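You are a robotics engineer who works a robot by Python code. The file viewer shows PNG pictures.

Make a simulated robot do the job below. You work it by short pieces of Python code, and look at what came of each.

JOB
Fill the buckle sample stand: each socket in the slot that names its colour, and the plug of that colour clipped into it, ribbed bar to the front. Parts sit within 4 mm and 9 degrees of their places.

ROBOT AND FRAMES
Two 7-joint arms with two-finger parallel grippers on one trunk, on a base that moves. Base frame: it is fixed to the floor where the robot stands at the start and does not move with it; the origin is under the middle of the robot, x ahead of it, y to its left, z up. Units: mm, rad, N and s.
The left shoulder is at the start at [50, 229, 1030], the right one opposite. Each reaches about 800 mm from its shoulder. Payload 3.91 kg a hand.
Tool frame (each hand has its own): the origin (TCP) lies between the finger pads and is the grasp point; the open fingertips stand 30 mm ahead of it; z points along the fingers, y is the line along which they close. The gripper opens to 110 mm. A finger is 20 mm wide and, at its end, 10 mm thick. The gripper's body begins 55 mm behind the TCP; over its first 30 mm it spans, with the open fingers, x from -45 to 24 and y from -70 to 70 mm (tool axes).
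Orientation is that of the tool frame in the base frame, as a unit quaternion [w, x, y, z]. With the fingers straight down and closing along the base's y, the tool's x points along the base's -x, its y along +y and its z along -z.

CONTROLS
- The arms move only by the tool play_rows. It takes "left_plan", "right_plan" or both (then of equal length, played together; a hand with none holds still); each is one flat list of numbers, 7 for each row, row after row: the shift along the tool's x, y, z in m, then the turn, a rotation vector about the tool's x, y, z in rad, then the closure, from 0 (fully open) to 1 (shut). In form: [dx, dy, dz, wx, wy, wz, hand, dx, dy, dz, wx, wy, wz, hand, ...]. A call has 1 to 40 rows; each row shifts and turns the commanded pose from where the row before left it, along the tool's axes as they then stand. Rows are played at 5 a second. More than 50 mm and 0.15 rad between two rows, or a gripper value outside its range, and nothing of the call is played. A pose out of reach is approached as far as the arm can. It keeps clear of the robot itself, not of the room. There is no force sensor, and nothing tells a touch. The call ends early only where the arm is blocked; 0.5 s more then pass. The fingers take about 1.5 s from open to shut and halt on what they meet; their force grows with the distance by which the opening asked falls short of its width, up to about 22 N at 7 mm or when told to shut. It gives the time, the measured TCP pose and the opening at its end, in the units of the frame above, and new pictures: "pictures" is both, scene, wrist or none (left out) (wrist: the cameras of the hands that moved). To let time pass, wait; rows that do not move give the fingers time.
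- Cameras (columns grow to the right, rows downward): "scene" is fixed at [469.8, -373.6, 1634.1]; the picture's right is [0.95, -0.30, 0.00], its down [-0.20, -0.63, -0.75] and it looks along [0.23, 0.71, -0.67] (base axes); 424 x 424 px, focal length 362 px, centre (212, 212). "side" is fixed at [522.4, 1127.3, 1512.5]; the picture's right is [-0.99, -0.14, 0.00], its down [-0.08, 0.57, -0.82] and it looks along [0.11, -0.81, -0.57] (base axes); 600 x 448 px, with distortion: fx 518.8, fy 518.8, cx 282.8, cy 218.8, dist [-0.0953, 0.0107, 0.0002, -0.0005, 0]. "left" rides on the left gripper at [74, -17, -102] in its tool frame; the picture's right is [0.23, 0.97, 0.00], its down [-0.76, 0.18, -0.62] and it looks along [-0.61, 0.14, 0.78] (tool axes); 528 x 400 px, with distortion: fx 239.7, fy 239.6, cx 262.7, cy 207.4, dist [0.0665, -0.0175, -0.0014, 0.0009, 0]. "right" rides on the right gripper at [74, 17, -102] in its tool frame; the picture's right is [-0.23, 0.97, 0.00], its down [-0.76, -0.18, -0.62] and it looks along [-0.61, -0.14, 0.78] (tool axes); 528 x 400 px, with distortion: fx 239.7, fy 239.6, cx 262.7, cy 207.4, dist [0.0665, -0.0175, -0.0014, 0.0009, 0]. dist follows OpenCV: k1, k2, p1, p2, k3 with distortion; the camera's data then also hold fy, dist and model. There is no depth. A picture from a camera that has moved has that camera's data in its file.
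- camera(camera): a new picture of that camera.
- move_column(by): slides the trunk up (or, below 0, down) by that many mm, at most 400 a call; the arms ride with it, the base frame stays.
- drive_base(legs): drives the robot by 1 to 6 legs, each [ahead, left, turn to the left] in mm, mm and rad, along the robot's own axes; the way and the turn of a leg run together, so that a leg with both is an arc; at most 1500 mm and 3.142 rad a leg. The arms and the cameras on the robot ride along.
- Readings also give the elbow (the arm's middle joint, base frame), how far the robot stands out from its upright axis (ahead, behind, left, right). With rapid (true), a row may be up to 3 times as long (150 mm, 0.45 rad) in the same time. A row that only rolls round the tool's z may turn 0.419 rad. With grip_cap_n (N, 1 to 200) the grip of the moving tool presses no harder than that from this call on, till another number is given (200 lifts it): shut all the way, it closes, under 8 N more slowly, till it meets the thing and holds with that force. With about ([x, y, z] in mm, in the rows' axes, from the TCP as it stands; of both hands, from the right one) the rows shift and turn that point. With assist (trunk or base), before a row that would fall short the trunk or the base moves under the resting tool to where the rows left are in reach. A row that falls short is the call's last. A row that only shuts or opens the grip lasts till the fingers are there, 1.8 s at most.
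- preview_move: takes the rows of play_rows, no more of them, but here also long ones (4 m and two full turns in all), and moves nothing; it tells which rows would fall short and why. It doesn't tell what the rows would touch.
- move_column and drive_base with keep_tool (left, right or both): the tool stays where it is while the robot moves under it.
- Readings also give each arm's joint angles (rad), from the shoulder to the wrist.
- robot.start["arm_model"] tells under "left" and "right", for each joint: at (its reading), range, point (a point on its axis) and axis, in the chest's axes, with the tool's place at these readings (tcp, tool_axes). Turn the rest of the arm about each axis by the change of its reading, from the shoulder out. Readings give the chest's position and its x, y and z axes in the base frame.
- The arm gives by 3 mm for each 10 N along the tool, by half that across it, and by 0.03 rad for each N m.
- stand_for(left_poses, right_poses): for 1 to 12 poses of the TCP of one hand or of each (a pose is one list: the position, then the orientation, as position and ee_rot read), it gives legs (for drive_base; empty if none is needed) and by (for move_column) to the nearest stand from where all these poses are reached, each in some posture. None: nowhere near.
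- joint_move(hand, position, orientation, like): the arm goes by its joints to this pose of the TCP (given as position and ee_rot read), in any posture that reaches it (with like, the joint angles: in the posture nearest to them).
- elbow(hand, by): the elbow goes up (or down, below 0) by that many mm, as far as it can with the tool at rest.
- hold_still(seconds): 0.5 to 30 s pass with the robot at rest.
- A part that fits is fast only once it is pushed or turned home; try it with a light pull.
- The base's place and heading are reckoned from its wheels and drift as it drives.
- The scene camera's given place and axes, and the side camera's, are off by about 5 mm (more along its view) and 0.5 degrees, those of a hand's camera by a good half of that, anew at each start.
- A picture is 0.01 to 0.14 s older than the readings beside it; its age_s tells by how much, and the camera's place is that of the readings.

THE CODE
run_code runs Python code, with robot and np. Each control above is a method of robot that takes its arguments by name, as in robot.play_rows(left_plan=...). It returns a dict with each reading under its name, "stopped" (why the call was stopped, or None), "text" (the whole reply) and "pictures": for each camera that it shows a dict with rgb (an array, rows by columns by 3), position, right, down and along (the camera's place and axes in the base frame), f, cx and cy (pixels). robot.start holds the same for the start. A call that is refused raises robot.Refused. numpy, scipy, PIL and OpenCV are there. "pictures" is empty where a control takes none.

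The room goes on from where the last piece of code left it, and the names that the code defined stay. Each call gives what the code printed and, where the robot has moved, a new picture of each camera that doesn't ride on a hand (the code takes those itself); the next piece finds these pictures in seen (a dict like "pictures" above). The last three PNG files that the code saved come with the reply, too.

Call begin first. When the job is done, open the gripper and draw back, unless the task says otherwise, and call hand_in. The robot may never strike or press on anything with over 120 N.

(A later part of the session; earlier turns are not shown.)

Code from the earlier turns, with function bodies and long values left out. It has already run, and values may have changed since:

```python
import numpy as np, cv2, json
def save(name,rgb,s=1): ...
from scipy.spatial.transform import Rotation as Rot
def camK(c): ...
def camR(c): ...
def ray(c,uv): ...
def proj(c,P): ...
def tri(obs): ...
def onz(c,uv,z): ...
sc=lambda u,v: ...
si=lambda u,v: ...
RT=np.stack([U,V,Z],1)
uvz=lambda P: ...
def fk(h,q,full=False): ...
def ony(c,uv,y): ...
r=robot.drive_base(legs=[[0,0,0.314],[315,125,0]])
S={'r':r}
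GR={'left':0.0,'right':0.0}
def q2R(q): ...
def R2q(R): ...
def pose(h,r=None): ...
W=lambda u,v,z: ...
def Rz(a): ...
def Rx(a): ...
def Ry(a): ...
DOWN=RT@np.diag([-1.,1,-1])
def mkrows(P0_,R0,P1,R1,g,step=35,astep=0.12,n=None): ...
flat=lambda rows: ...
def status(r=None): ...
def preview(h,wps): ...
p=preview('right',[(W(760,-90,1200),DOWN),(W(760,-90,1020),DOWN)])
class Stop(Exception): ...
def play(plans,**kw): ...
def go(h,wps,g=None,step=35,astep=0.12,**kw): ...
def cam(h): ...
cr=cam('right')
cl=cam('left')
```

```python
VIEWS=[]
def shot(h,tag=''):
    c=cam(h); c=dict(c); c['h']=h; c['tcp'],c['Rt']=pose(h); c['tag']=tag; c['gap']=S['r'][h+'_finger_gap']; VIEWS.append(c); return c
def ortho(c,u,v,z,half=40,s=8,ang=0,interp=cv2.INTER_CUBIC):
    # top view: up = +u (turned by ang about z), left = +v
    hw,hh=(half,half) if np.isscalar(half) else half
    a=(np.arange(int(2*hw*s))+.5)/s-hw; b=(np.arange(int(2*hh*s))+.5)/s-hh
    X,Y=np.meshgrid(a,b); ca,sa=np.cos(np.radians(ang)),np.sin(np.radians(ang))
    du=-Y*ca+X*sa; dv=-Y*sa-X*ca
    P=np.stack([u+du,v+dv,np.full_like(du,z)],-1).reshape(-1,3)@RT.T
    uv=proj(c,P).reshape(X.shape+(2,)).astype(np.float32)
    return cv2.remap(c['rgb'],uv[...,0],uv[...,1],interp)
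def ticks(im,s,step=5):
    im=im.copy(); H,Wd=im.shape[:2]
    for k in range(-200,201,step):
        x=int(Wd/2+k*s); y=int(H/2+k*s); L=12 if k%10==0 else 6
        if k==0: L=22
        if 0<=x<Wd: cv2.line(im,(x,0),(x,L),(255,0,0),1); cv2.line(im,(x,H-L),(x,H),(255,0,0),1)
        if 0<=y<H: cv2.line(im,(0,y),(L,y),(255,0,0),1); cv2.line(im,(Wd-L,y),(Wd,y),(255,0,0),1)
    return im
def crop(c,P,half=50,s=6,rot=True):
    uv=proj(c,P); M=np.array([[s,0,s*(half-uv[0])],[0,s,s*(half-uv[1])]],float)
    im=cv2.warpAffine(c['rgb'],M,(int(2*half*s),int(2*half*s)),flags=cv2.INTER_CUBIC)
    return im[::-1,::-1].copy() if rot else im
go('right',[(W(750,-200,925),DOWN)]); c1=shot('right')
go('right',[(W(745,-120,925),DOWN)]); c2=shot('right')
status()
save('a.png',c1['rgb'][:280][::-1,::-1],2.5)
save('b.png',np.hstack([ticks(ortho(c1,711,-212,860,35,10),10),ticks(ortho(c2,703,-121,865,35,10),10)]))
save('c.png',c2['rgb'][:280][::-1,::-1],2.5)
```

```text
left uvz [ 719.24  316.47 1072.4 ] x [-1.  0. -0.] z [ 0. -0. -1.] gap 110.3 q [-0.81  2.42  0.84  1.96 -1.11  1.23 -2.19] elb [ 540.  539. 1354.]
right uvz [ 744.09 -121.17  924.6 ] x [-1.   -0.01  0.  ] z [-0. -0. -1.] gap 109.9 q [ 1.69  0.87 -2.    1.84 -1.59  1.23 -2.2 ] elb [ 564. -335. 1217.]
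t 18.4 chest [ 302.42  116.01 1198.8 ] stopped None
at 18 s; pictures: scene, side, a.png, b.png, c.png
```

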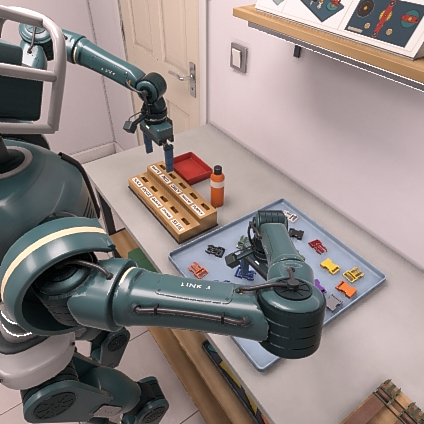

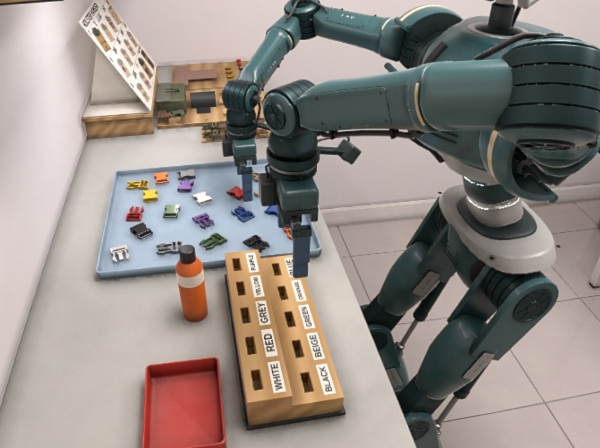

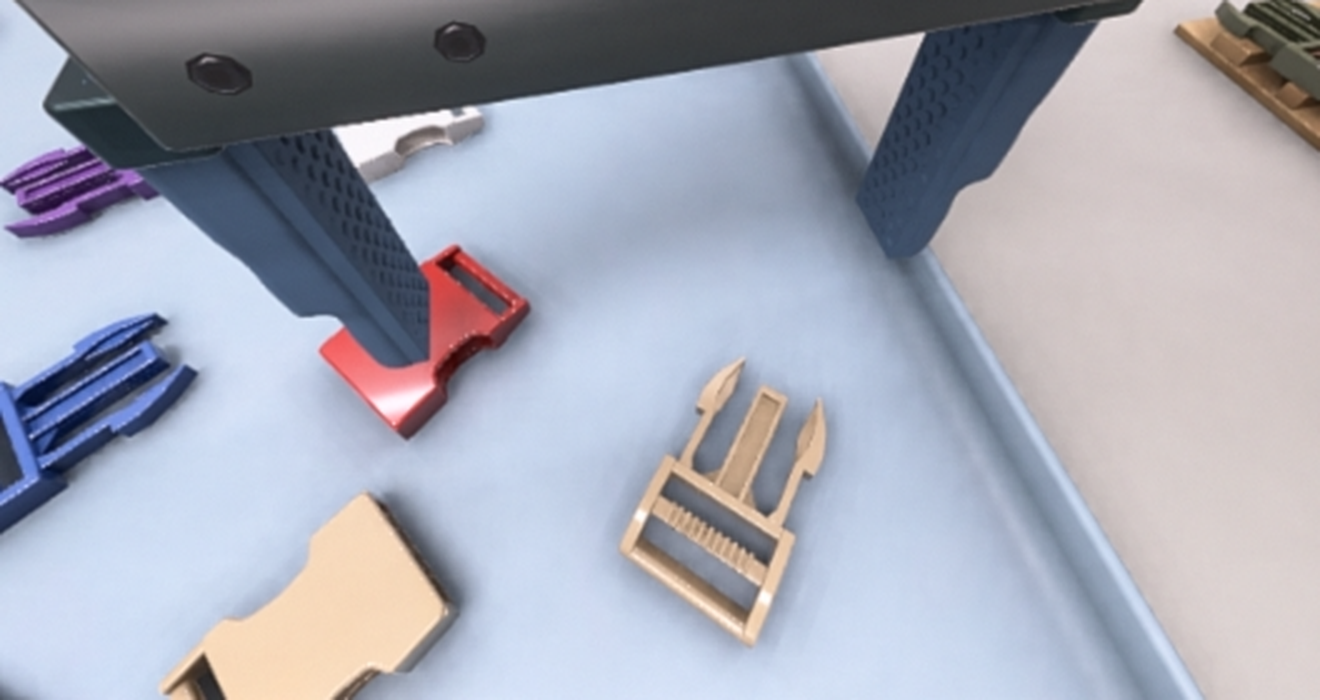

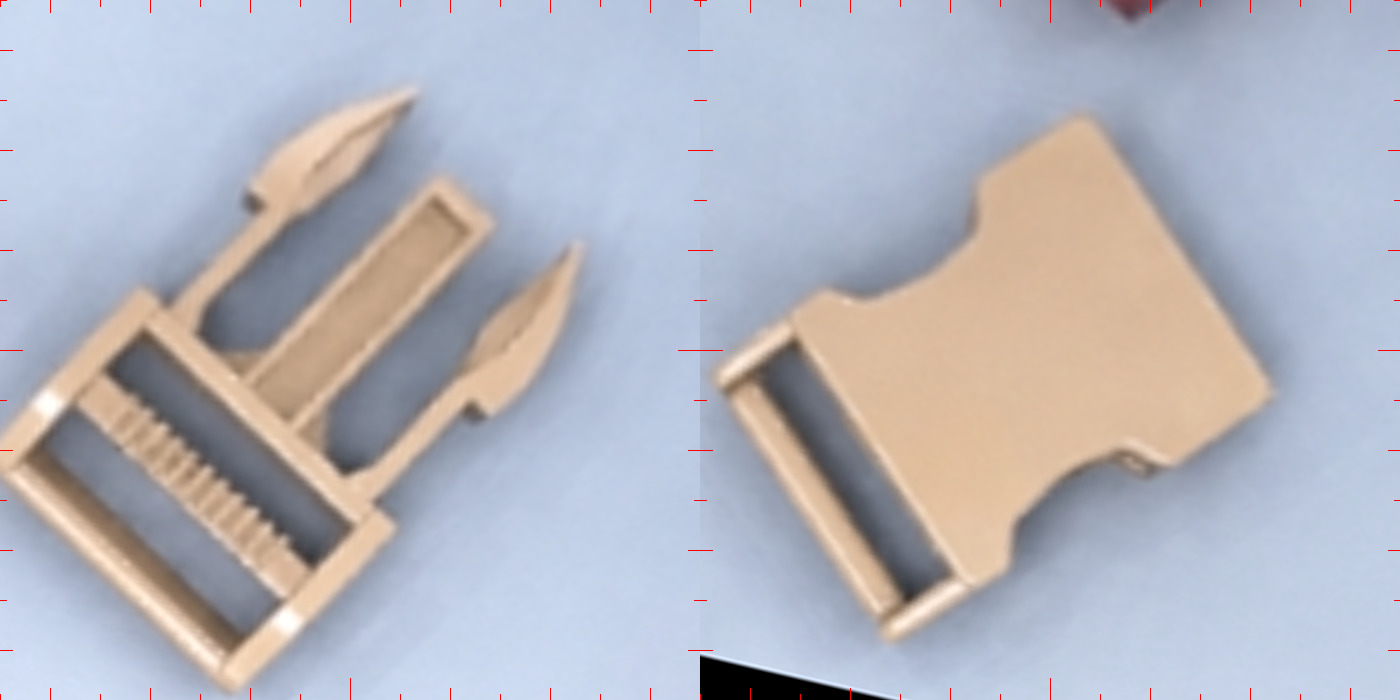

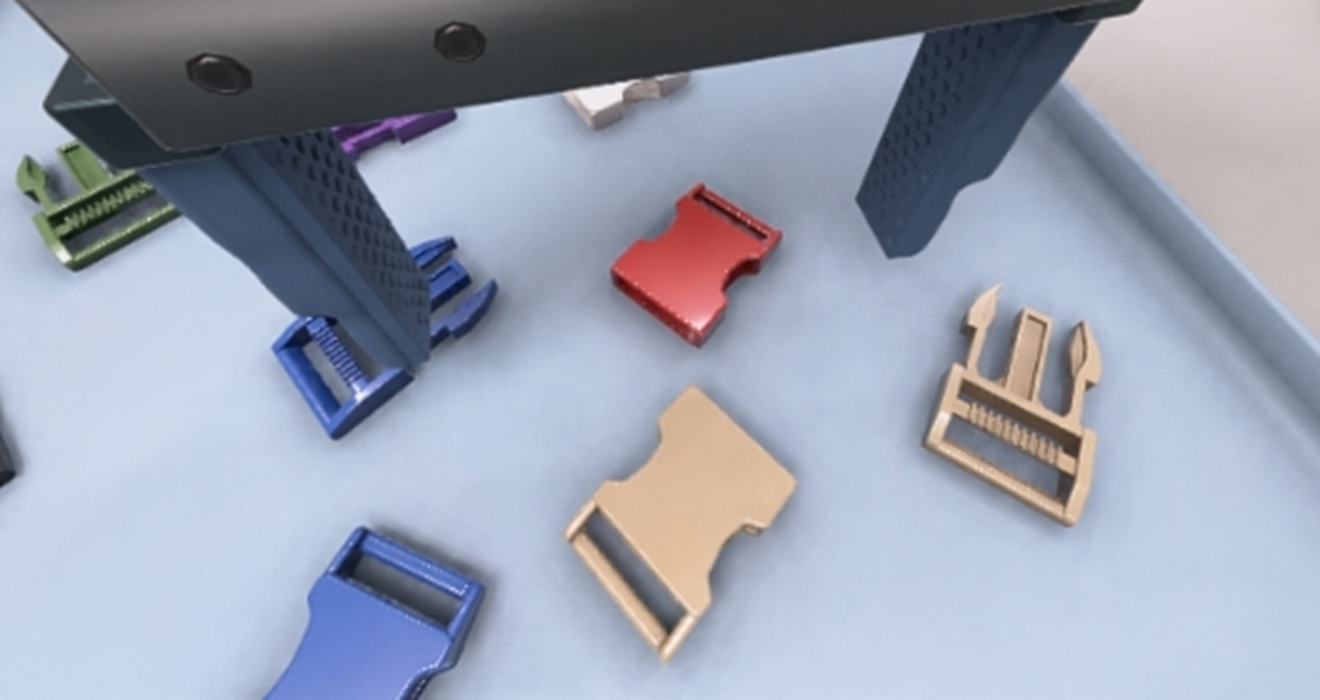

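```python
CAL={'right':[c1,c2],'left':[]}
for psi,z in [(0,960),(30,940),(-45,930),(-90,950),(-135,930),(-180,950),(-225,930),(-270,950)]:
    go('right',[(W(745,-135,z),Rz(psi)@DOWN)])
    S['r']=robot.hold_still(seconds=0.5)
    CAL['right'].append(shot('right',psi))
    print(psi,uvz(pose('right')[0]),S['r']['right_joint angles'],S['r']['chest position'])
ims=[c['rgb'][:260][::-1,::-1] for c in CAL['right'][2:]]
save('a.png',np.vstack([np.hstack(ims[i:i+2]) for i in (0,2,4,6)]),1.5)
save('b.png',np.vstack([np.hstack([ticks(ortho(c,703,-121,865,35,5),5) for c in CAL['right'][2+i:6+i]]) for i in (0,4)]))
```

```text
0 [ 745.54 -133.97  960.8 ] [1.756, 0.927, -1.965, 1.861, -1.534, 1.306, -2.234] [250.8, 205.2, 1198.8]
30 [ 744.22 -135.74  940.4 ] [1.717, 0.925, -1.981, 1.85, -1.566, 1.265, -2.759] [250.8, 205.2, 1199.2]
-45 [ 745.99 -135.49  930.1 ] [1.709, 0.915, -1.997, 1.84, -1.573, 1.244, -1.45] [250.1, 206.5, 1197.0]
-90 [ 744.88 -136.91  950.6 ] [1.724, 0.93, -1.963, 1.855, -1.557, 1.288, -0.667] [249.6, 206.8, 1200.2]
-135 [ 743.93 -133.44  929.5 ] [1.723, 0.906, -2.014, 1.845, -1.564, 1.234, 0.126] [250.7, 205.8, 1196.6]
-180 [ 746.43 -135.11  950.4 ] [1.733, 0.925, -1.981, 1.854, -1.557, 1.265, 0.904] [250.7, 205.6, 1203.1]
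-225 [ 743.33 -133.66  928.6 ] [1.719, 0.906, -2.016, 1.848, -1.576, 1.232, 1.709] [251.0, 206.8, 1197.8]
-270 [ 746.21 -137.35  949.8 ] [1.728, 0.927, -1.977, 1.847, -1.552, 1.274, 2.466] [250.2, 205.2, 1202.9]
at 36 s; pictures: scene, side, a.png, b.png
```

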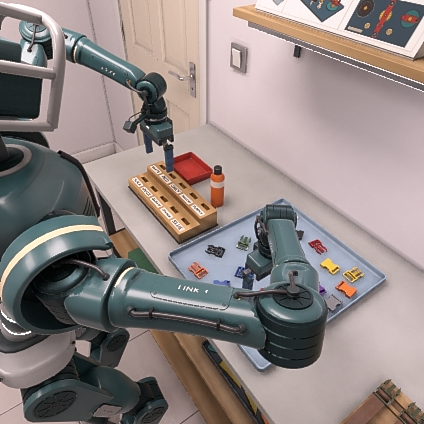

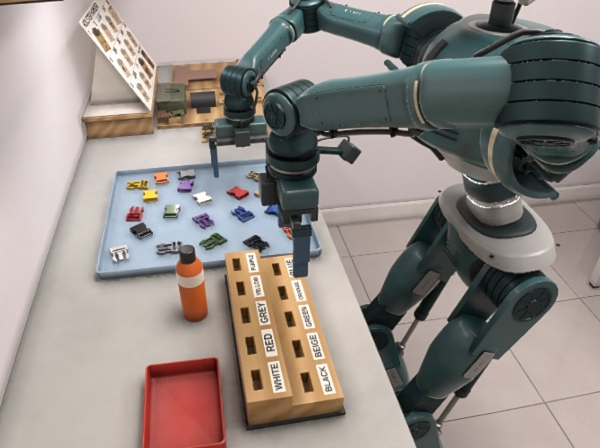

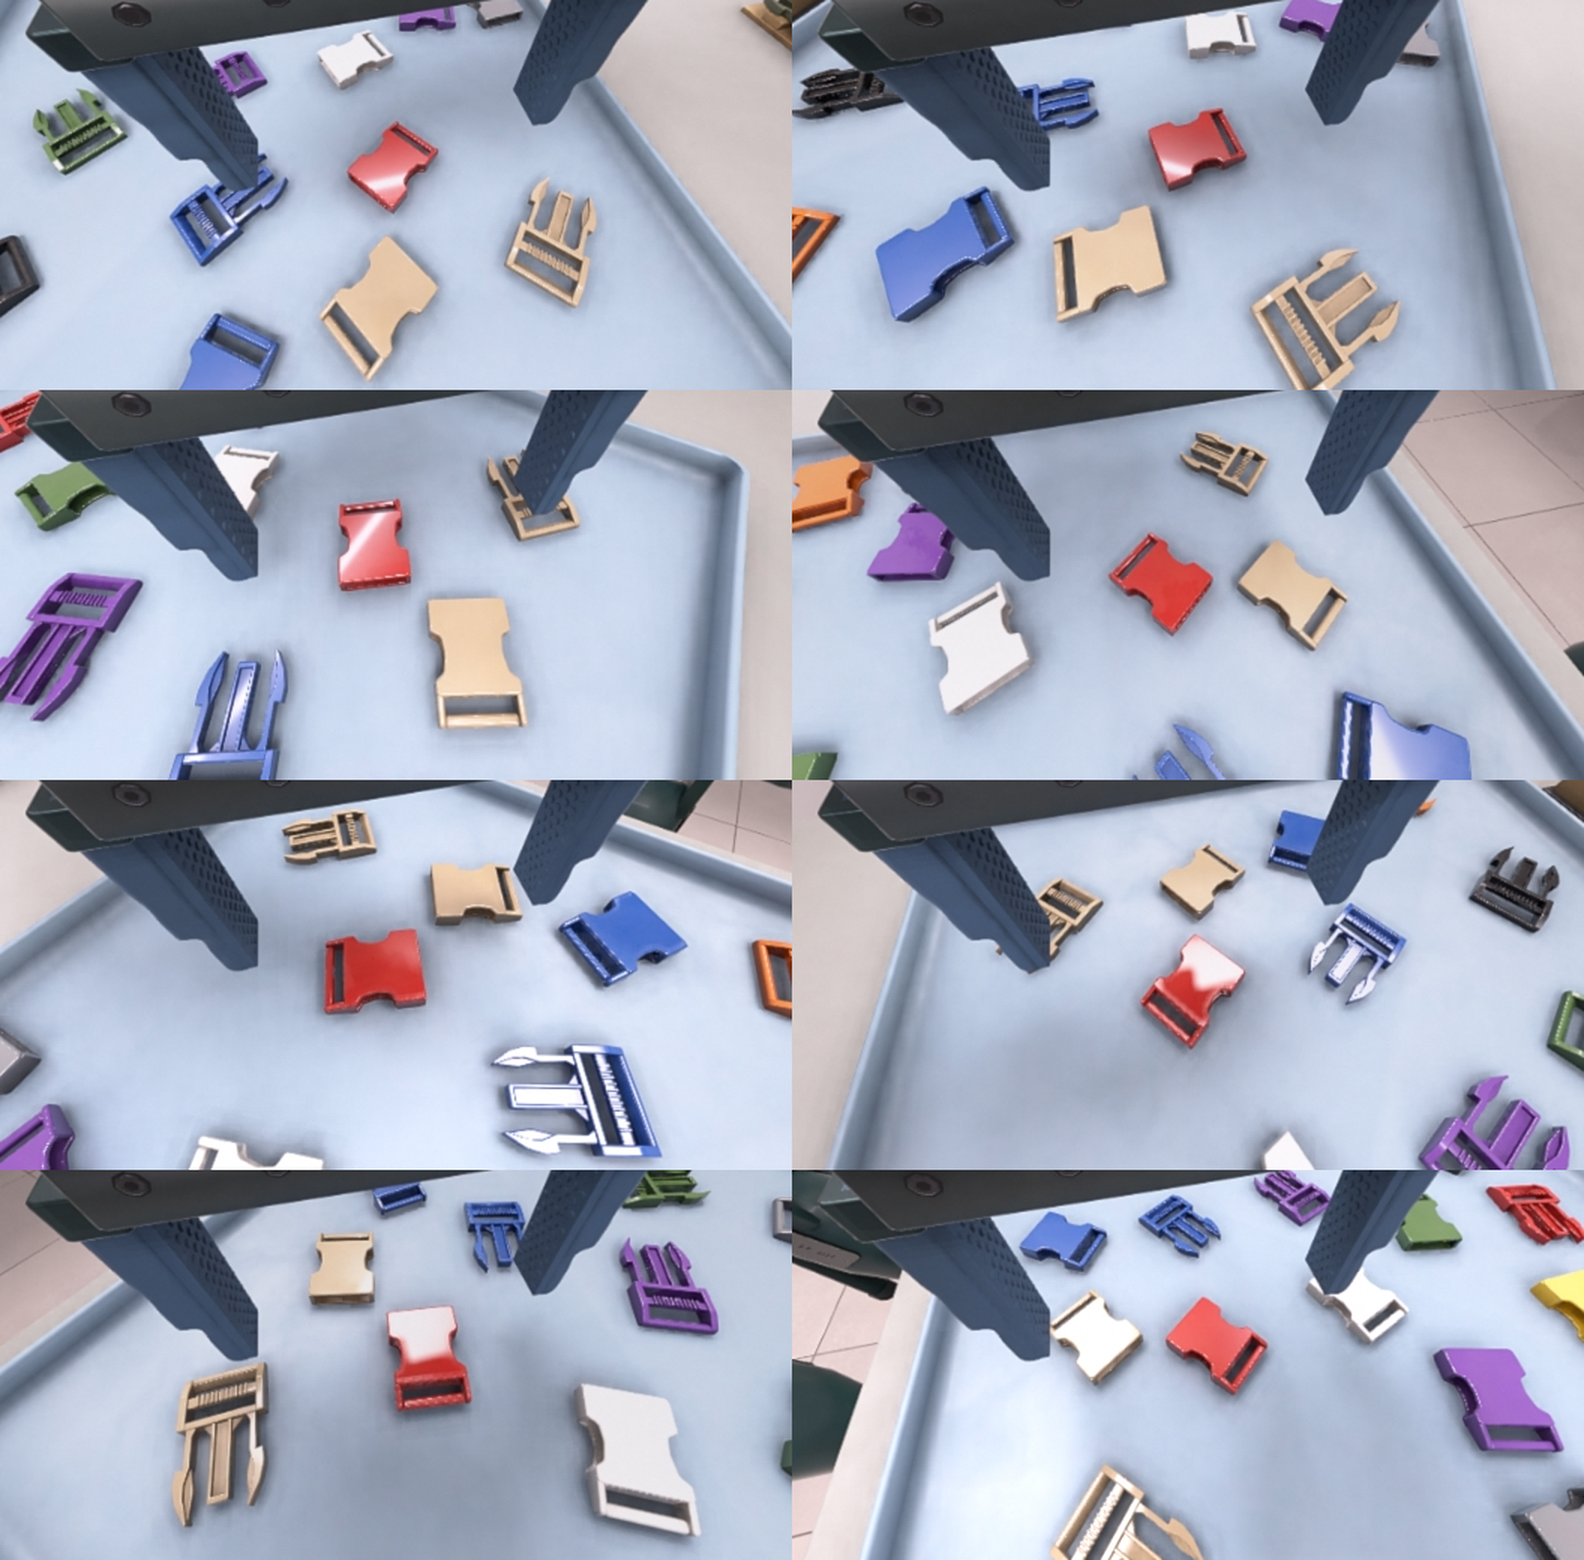

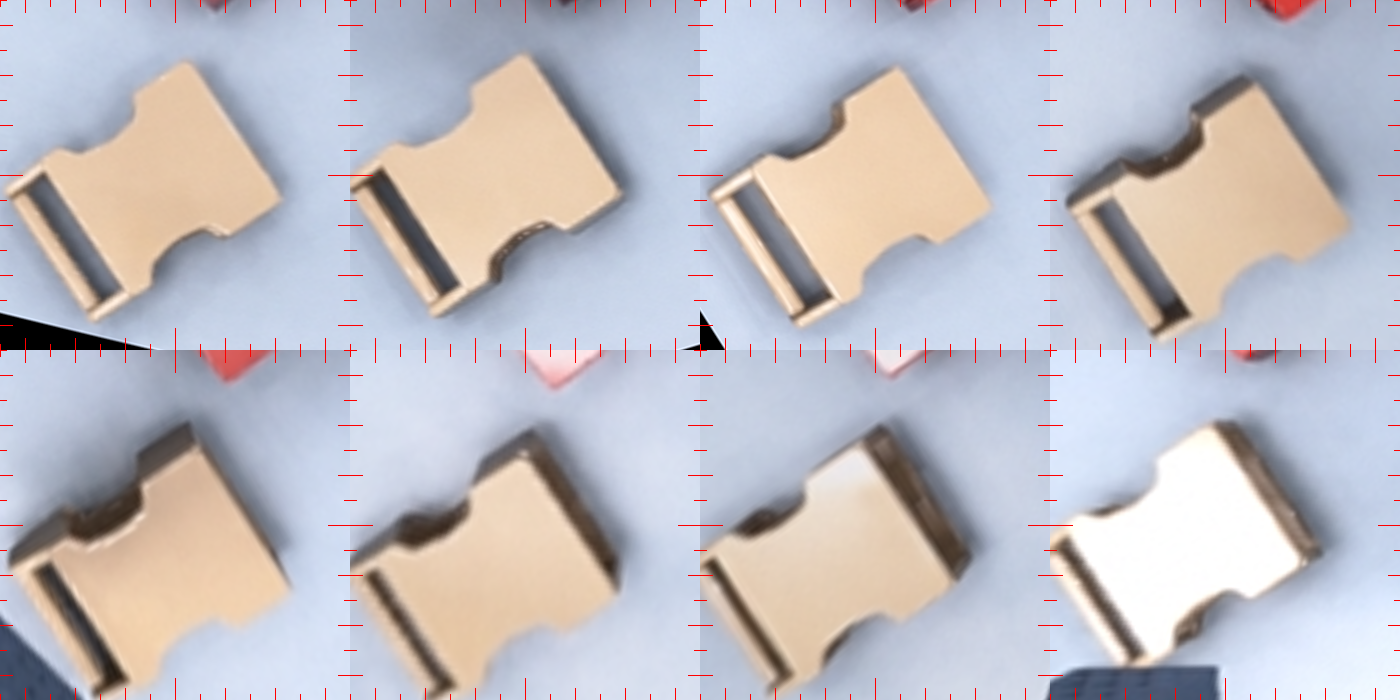

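```python
CMD={h:pose(h) for h in ('left','right')}
LOG=[]
def resid(h):
    P,R=pose(h); Pc,Rc=CMD[h]
    return uvz(P-Pc), np.degrees(uvz(Rot.from_matrix(R@Rc.T).as_rotvec()))
def pathrows(h,wps,step,astep):
    P,R=CMD[h]; rows=[]
    for P1,R1 in wps:
        rows+=mkrows(P,R,P1,R1,GR[h],step,astep); P,R=P1,R1
    return rows,(np.array(P,float),R)
def go(h,wps,g=None,step=35,astep=0.12,settle=0,**kw):
    if g is not None: GR[h]=g
    rows,end=pathrows(h,wps,step,astep)
    rows+=[[0]*6+[GR[h]]]*settle
    try: r=play({h:rows},**kw)
    except Stop:
        CMD[h]=pose(h); raise
    CMD[h]=end; LOG.append((h,)+resid(h)); return r
go('right',[(W(745,-135,1000),Rz(-180)@DOWN),(W(745,-135,1040),Rz(-90)@DOWN)]); print(resid('right'))
for psi,tilt,u,v,z in [(0,0,750,315,1000),(-30,0,730,380,980),(0,15,750,250,990),(45,0,740,300,975),(90,0,730,315,1000),(135,0,720,330,980),(180,0,710,330,1000),(225,0,720,330,980),(270,0,730,330,1000),(270,-15,720,330,1040)]:
    go('left',[(W(u,v,z),Rz(psi)@DOWN@Ry(tilt))],settle=2)
    CAL['left'].append(shot('left',psi))
    print(psi,resid('left'),S['r']['left_joint angles'],S['r']['chest position'])
ims=[c['rgb'][:260][::-1,::-1] for c in CAL['left']]
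save('a.png',np.vstack([np.hstack(ims[i:i+2]) for i in (0,2,4,6,8)]),1)
```

```text
(array([0.1 , 0.33, 1.7 ]), array([-0.11,  0.35, -0.07]))
0 (array([ 0.24, -0.04, -4.  ]), array([ 0.04,  0.23, -0.11])) [-1.012, 2.508, 0.773, 1.847, -1.21, 1.061, -2.206] [249.9, 205.1, 1203.4]
-30 (array([ 0.04, -0.64, -2.3 ]), array([-0.1 ,  0.05,  0.34])) [-1.007, 2.285, 0.723, 1.932, -1.342, 1.082, -2.796] [250.3, 205.0, 1202.7]
0 (array([-7.2 , 42.46, -3.7 ]), array([-1.33, -4.71, -9.42])) [-1.155, 2.566, 0.902, 1.724, -1.117, 1.23, -2.409] [249.6, 205.5, 1203.8]
45 (array([ 0.62, 43.21, -5.7 ]), array([-1.42, -4.94, -9.75])) [-1.005, 2.396, 0.688, 1.955, -1.384, 0.932, -1.538] [250.4, 205.4, 1201.6]
90 (array([ 0.93, 46.68, -6.4 ]), array([-1.55, -4.52, -9.61])) [-0.892, 2.346, 0.628, 1.995, -1.323, 0.958, -0.815] [249.8, 205.9, 1201.8]
135 (array([ 6.85, 46.41, -8.7 ]), array([-1.27, -4.47, -9.44])) [-0.885, 2.356, 0.524, 1.998, -1.344, 0.866, -0.045] [250.1, 206.0, 1204.9]
180 (array([ 4.67, 47.49, -7.6 ]), array([-1.46, -4.76, -9.57])) [-0.754, 2.375, 0.44, 2.056, -1.267, 0.846, 0.707] [251.5, 206.1, 1203.3]
225 (array([ 6.44, 47.71, -7.  ]), array([-1.31, -4.44, -9.4 ])) [-0.855, 2.386, 0.483, 2.0, -1.306, 0.834, 1.508] [250.4, 206.0, 1203.0]
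270 (array([ 3.11, 45.29, -7.4 ]), array([-1.39, -4.54, -9.45])) [-0.817, 2.389, 0.501, 1.977, -1.244, 0.876, 2.246] [250.8, 206.5, 1203.5]
270 (array([ 1.76, 47.89, -8.4 ]), array([-1.27, -4.75, -9.46])) [-0.749, 2.161, 0.564, 1.965, -1.026, 0.97, 1.981] [251.0, 206.3, 1203.5]
at 59 s; pictures: scene, side, a.png
```

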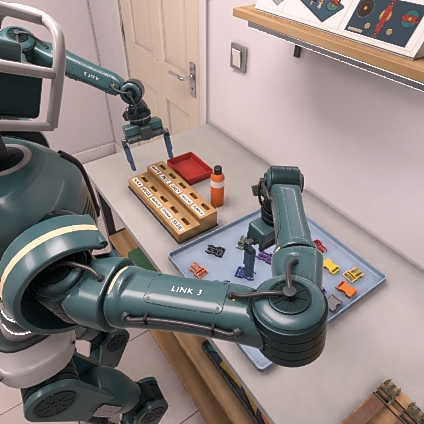

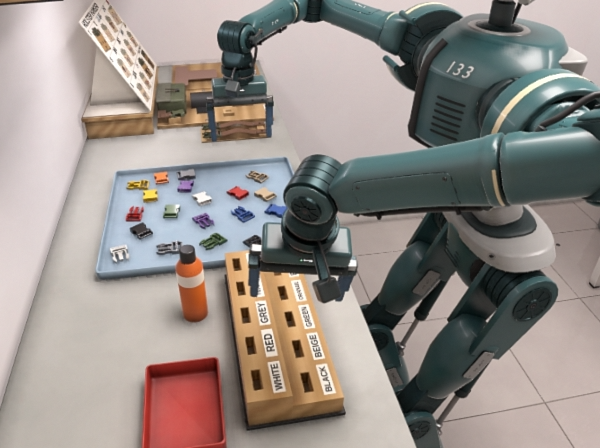

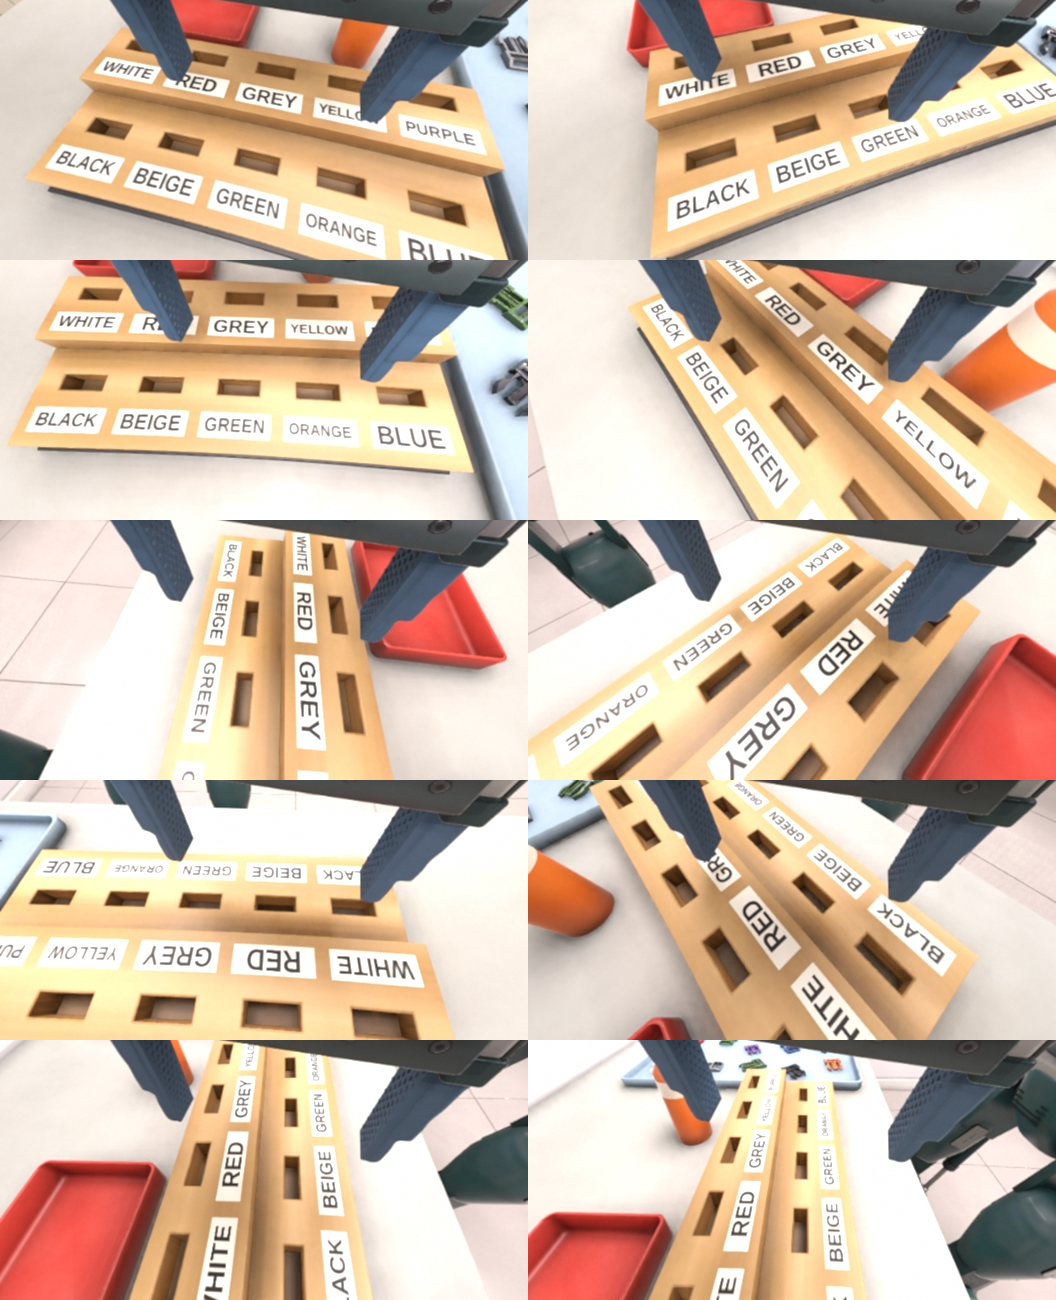

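```python
def sync(h): CMD[h]=pose(h)
def check(h,tol=5.0,atol=2.0):
    e,a=resid(h)
    if np.linalg.norm(e)>tol or np.linalg.norm(a)>atol:
        print('OFF',h,e,a,S['r']['text'].split('chest axes')[-1][60:]); sync(h); raise Stop('off target')
def go(h,wps,g=None,step=35,astep=0.12,settle=0,tol=6.0,pre=True,**kw):
    if g is not None: GR[h]=g
    rows,end=pathrows(h,wps,step,astep)
    if pre and len(rows)>2:
        p=robot.preview_move(**{h+'_plan':flat(rows[:40])})
        if 'every row is in reach' not in p: raise Stop('preview: '+p['text'])
    rows+=[[0]*6+[GR[h]]]*settle
    try: r=play({h:rows},**kw)
    except Stop:
        sync(h); raise
    CMD[h]=end; LOG.append((h,)+resid(h)); check(h,tol); return r
sync('left')
go('left',[(W(700,380,1130),Rz(200)@DOWN),(W(640,400,1200),Rz(90)@DOWN)])
status()
try:
    r=robot.joint_move(hand='left',position=[float(x) for x in W(640,400,1200)],orientation=R2q(Rz(90)@DOWN),like=[1.9,0.9,-1.9,1.9,-1.3,1.5,-0.7]); S['r']=r; print(r['text']); sync('left')
except robot.Refused as e: print('refused',e)
status()
```

```text
left uvz [ 639.26  401.06 1200.4 ] x [-0.01 -1.    0.01] z [-0.   -0.01 -1.  ] gap 110.3 q [-0.54  2.02  1.03  2.07 -1.01  1.74 -0.7 ] elb [ 441.  619. 1330.]
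right uvz [ 744.12 -135.08 1041.1 ] x [0.01 1.   0.  ] z [-0.01  0.   -1.  ] gap 109.9 q [ 1.84  0.95 -1.82  1.87 -1.43  1.5  -0.68] elb [ 541. -356. 1250.]
t 64.4 chest [ 302.92  117.21 1203.3 ] stopped None
time: 70.0
left_position: [481.4, 580.5, 1200.4]
left_ee_rot: [0.0, 0.811, -0.585, 0.0]
left_finger_gap: 110.3
left_joint angles: [2.218, 1.164, -1.651, 2.066, -1.086, 1.894, -0.597]
left_elbow: [246.0, 735.4, 1287.4]
right_position: [748.8, 105.6, 1041.2]
right_ee_rot: [-0.002, 0.588, 0.809, -0.002]
right_finger_gap: 109.9
right_joint angles: [1.852, 0.951, -1.831, 1.866, -1.421, 1.499, -0.681]
right_elbow: [624.3, -165.9, 1252.3]
trunk travel left (down, up): [-423.0, 80.0]
robot x, y, heading: [252.9, 205.6, 0.319]
stands out: [513.0, 295.0, 569.0, 537.0]
chest position: [251.3, 205.7, 1202.0]
chest axes: [[0.95, 0.3121, 0.0001], [-0.3121, 0.95, -0.0001], [-0.0001, 0.0001, 1.0]]
left uvz [ 639.33  399.99 1200.4 ] x [ 0. -1.  0.] z [ 0.  0. -1.] gap 110.3 q [ 2.22  1.16 -1.65  2.07 -1.09  1.89 -0.6 ] elb [ 464.  621. 1287.]
right uvz [ 744.09 -134.86 1041.2 ] x [0.01 1.   0.  ] z [-0.01  0.   -1.  ] gap 109.9 q [ 1.85  0.95 -1.83  1.87 -1.42  1.5  -0.68] elb [ 541. -354. 1252.]
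t 70.0 chest [ 303.18  116.39 1202.  ] stopped None
at 70 s; pictures: scene, side
```

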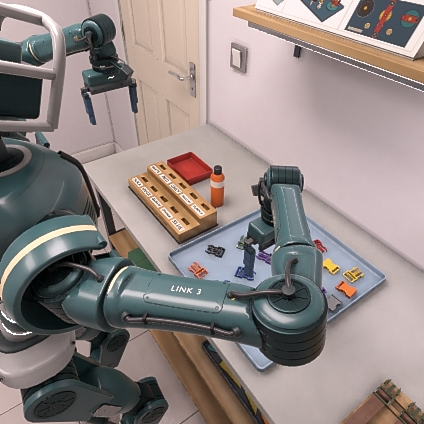

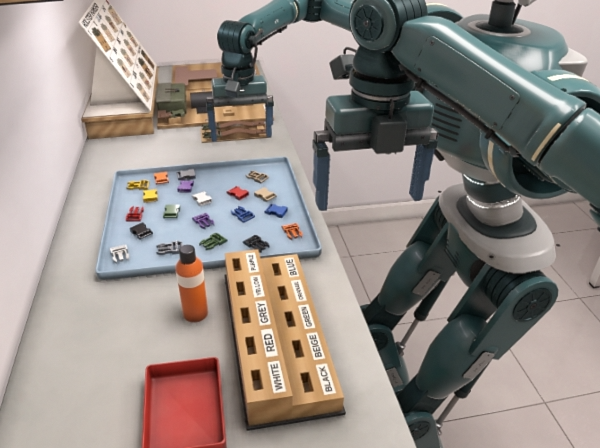

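```python
CAL['left_old']=CAL['left']; CAL['left']=[]
go('right',[(W(745,-170,1040),Rz(-90)@DOWN)])
for psi,tilt,u,v,z in [(90,0,740,330,1040),(90,0,740,250,985),(45,0,740,300,985),(0,0,760,315,1000),(-25,0,750,390,985),(0,12,750,250,1000),(130,0,720,330,985),(180,0,710,330,1000),(225,0,720,330,985),(270,0,735,330,1000),(270,0,760,400,985),(270,0,735,250,985)]:
    go('left',[(W(u,v,z),Rz(psi)@DOWN@Ry(tilt))],settle=2)
    CAL['left'].append(shot('left',psi))
    print(psi,resid('left'),S['r']['left_joint angles'],S['r']['chest position'])
go('left',[(W(700,400,1100),Rz(180)@DOWN),(W(680,540,1150),Rz(90)@DOWN)])
CAL['rs']=[]
go('right',[(W(720,100,1060),Rz(-90)@DOWN)])
for psi,tilt,u,v,z in [(-90,0,720,200,1000),(-135,0,715,200,985),(-180,0,700,220,1000),(-225,0,710,190,985),(-265,0,720,180,1000),(-150,0,715,200,1020),(-45,0,730,190,985),(0,0,745,220,1000),(30,0,740,200,990),(0,15,740,200,1020)]:
    try: go('right',[(W(u,v,z),Rz(psi)@DOWN@Ry(tilt))],settle=2)
    except Stop as e: print(psi,e); continue
    CAL['rs'].append(shot('right',psi))
    print(psi,resid('right'),S['r']['right_joint angles'],S['r']['chest position'])
ims=[c['rgb'][:260][::-1,::-1] for c in CAL['rs']]
ims+=[ims[0]*0]*(12-len(ims))
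save('a.png',np.vstack([np.hstack(ims[i:i+3]) for i in (0,3,6,9)]),0.8)
```

```text
90 (array([0.43, 1.16, 0.8 ]), array([0.  , 0.  , 0.09])) [1.873, 0.867, -1.854, 1.892, -1.401, 1.464, -0.583] [249.8, 205.4, 1200.7]
90 (array([-1.12, -0.59, -0.5 ]), array([0.  , 0.  , 0.09])) [1.737, 0.63, -1.878, 1.845, -1.496, 1.335, -0.384] [250.0, 205.6, 1205.8]
45 (array([ 0.69, -1.47,  0.2 ]), array([-0.22, -0.05, -0.21])) [1.733, 0.778, -1.862, 1.881, -1.511, 1.367, -1.279] [250.6, 206.2, 1201.0]
0 (array([ 1.24, -0.2 , -0.2 ]), array([-0.13, -0.09,  0.  ])) [1.756, 0.792, -1.84, 1.806, -1.473, 1.407, -2.152] [250.4, 205.1, 1198.7]
-25 (array([ 1.58,  0.67, -1.7 ]), array([ 0.13, -0.3 , -0.3 ])) [1.726, 0.998, -1.85, 1.841, -1.534, 1.403, -2.752] [250.5, 205.1, 1198.7]
0 (array([-2.1 , -1.36,  2.6 ]), array([-0.04,  0.1 , -0.13])) [1.714, 0.567, -1.808, 1.639, -1.278, 1.513, -2.117] [250.2, 205.2, 1202.5]
130 (array([ 0.45, -0.66, -0.9 ]), array([-0.09,  0.06,  0.12])) [1.874, 0.869, -2.035, 1.977, -1.477, 1.285, 0.18] [250.1, 205.7, 1201.7]
180 (array([ 0.71, -0.18,  0.4 ]), array([-0.15, -0.21, -0.11])) [1.93, 0.892, -2.042, 2.03, -1.449, 1.306, 1.068] [250.0, 205.7, 1201.8]
225 (array([ 0.29, -0.5 , -0.7 ]), array([ 0.05, -0.22, -0.12])) [1.908, 0.86, -2.073, 1.983, -1.464, 1.262, 1.836] [249.9, 205.7, 1201.8]
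270 (array([ 0.28, -0.72,  0.5 ]), array([-0.09, -0.07, -0.07])) [1.969, 0.822, -2.103, 1.92, -1.393, 1.265, 2.569] [251.4, 206.3, 1200.2]
270 (array([0.21, 2.45, 0.2 ]), array([-0.03, -0.16, -0.23])) [1.934, 0.951, -2.128, 1.799, -1.421, 1.278, 2.335] [251.3, 206.3, 1200.2]
270 (array([-0.1 , -3.38,  0.7 ]), array([ 0.13, -0.19, -0.16])) [1.895, 0.579, -2.059, 1.868, -1.391, 1.208, 2.756] [250.5, 206.3, 1201.0]
-90 (array([ 2.97, -0.31,  1.1 ]), array([-0.08,  0.51, -0.32])) [1.721, -0.014, -1.77, 1.442, -1.388, 1.395, -0.145] [249.6, 206.4, 1199.4]
-135 (array([-0.92,  1.48,  2.  ]), array([ 0.17,  0.28, -0.47])) [1.728, -0.021, -1.82, 1.466, -1.379, 1.337, 0.661] [249.6, 206.7, 1199.4]
-180 (array([0.11, 2.  , 3.3 ]), array([ 0.36,  0.06, -0.35])) [1.81, -0.087, -1.85, 1.457, -1.29, 1.306, 1.478] [251.7, 205.1, 1198.4]
-225 (array([1.29, 1.13, 2.7 ]), array([ 0.22,  0.13, -0.23])) [1.841, -0.017, -1.939, 1.52, -1.262, 1.225, 2.218] [251.6, 205.2, 1198.4]
-265 (array([ 0.23, -0.05,  3.6 ]), array([ 0.23, -0.11, -0.3 ])) [1.913, -0.003, -1.983, 1.515, -1.18, 1.199, 2.862] [251.7, 205.2, 1198.4]
-150 (array([0.94, 2.02, 4.5 ]), array([ 0.23,  0.02, -0.04])) [1.796, -0.014, -1.791, 1.466, -1.318, 1.375, 0.908] [251.7, 206.6, 1201.6]
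-45 (array([1.36, 1.65, 4.  ]), array([ 0.29, -0.18, -0.37])) [1.655, 0.016, -1.745, 1.438, -1.466, 1.407, -0.946] [251.7, 206.5, 1201.6]
0 (array([ 0.5 , -0.27,  4.9 ]), array([-0.09,  0.13, -0.47])) [1.644, -0.091, -1.693, 1.258, -1.457, 1.473, -1.798] [251.7, 206.6, 1201.6]
30 (array([0.07, 0.46, 4.5 ]), array([ 0.1 ,  0.13, -0.04])) [1.621, -0.019, -1.695, 1.361, -1.492, 1.461, -2.295] [251.6, 206.6, 1201.6]
0 (array([-0.15,  1.38,  4.3 ]), array([ 0.13, -0.12, -0.44])) [1.618, -0.073, -1.623, 1.124, -1.26, 1.634, -1.936] [251.7, 206.5, 1201.6]
at 122 s; pictures: scene, side, a.png
```

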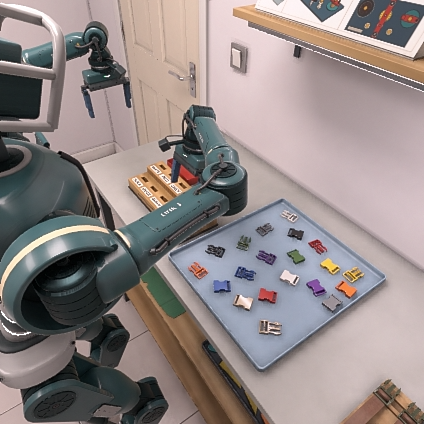

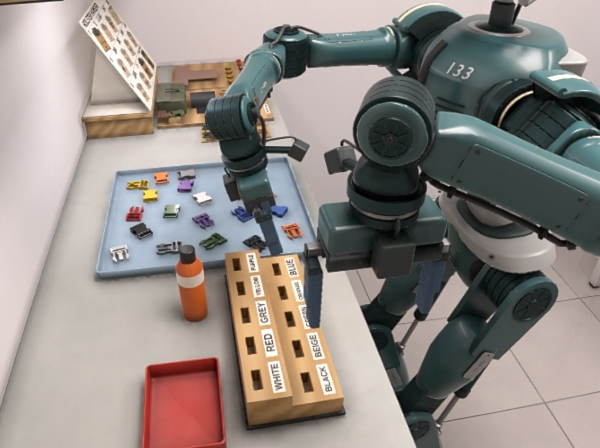

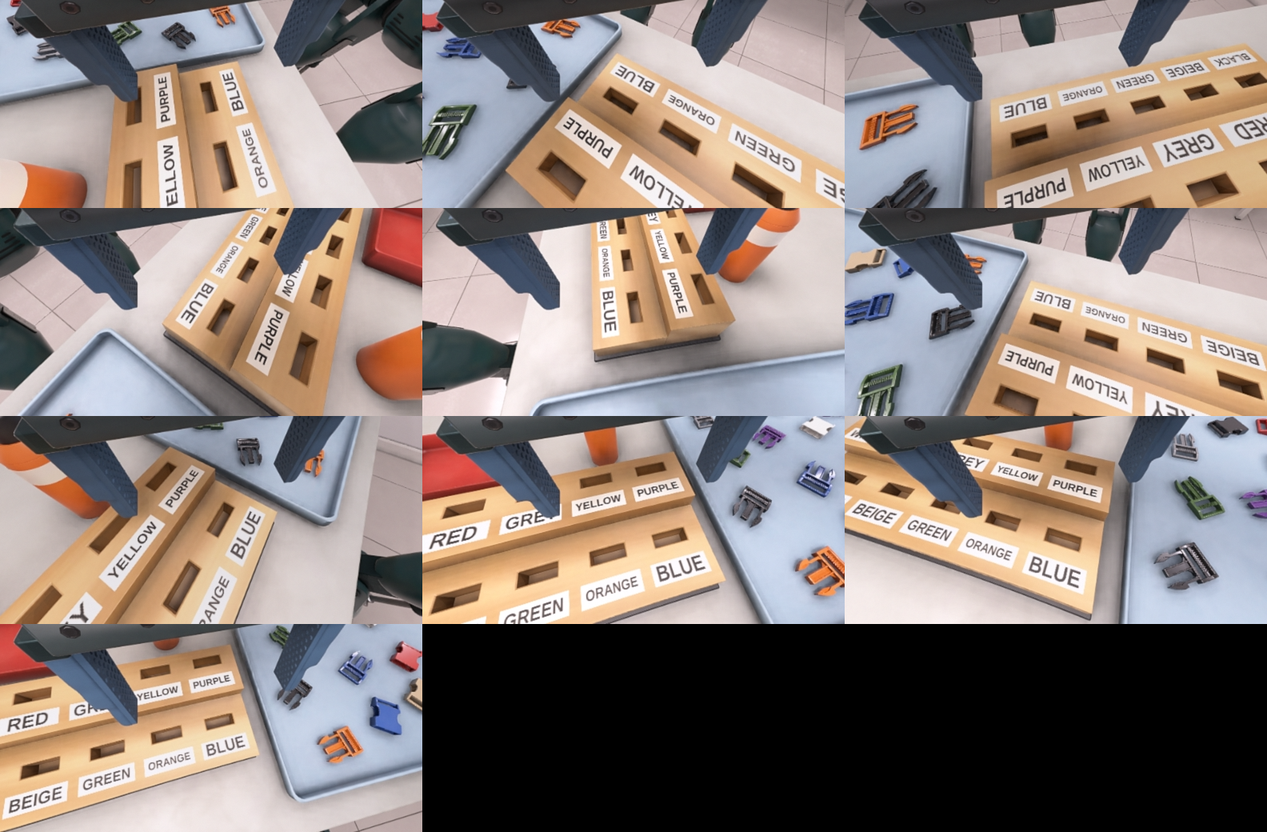

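```python
from scipy.optimize import least_squares
# nominal mounts from the readings
HE0={}
for h,L in (('left',CAL['left']),('right',CAL['rs'])):
    ts=[c['Rt'].T@(c['position']-c['tcp']) for c in L]; Rs=Rot.from_matrix([c['Rt'].T@camR(c) for c in L])
    HE0[h]=(np.mean(ts,0),Rs.mean().as_matrix()); print(h,np.mean(ts,0),np.std(ts,0),np.degrees((Rs*Rs.mean().inv()).as_rotvec().std(0)))
HE={h:np.zeros(6) for h in HE0}
def fix(c,he=None,dp=None):
    # camera with the corrected mount
    h=c['h']; he=HE[h] if he is None else he
    if 'pos0' not in c: c['pos0']=np.array(c['position'],float); c['R0']=camR(c)
    Rc=c['R0']; Rt=Rc@HE0[h][1].T
    d=dict(c); P=c['pos0']+Rt@he[:3]; R=Rt@Rot.from_rotvec(he[3:]/100).as_matrix()@HE0[h][1]
    if dp is not None: P=P+RT@dp[:3]; R=Rot.from_rotvec(RT@dp[3:]/100).as_matrix()@R
    d['position']=P; d['right'],d['down'],d['along']=R.T
    return d
ref=fix(CAL['left'][3])
save('a.png',np.vstack([ticks(ortho(ref,790,314,914,(170,35),4),4,10),ticks(ortho(ref,716,314,892,(170,35),4),4,10)]))
ref=fix(CAL['left'][7])
save('b.png',np.vstack([ticks(ortho(ref,790,314,914,(170,35),4),4,10),ticks(ortho(ref,716,314,892,(170,35),4),4,10)]))
```

```text
left [  73.67  -17.16 -102.35] [1.03 1.37 0.66] [0.09 0.09 0.07]
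right [  73.04   17.65 -102.46] [1.33 1.12 1.32] [0.1  0.06 0.11]
at 122 s; pictures: a.png, b.png
```

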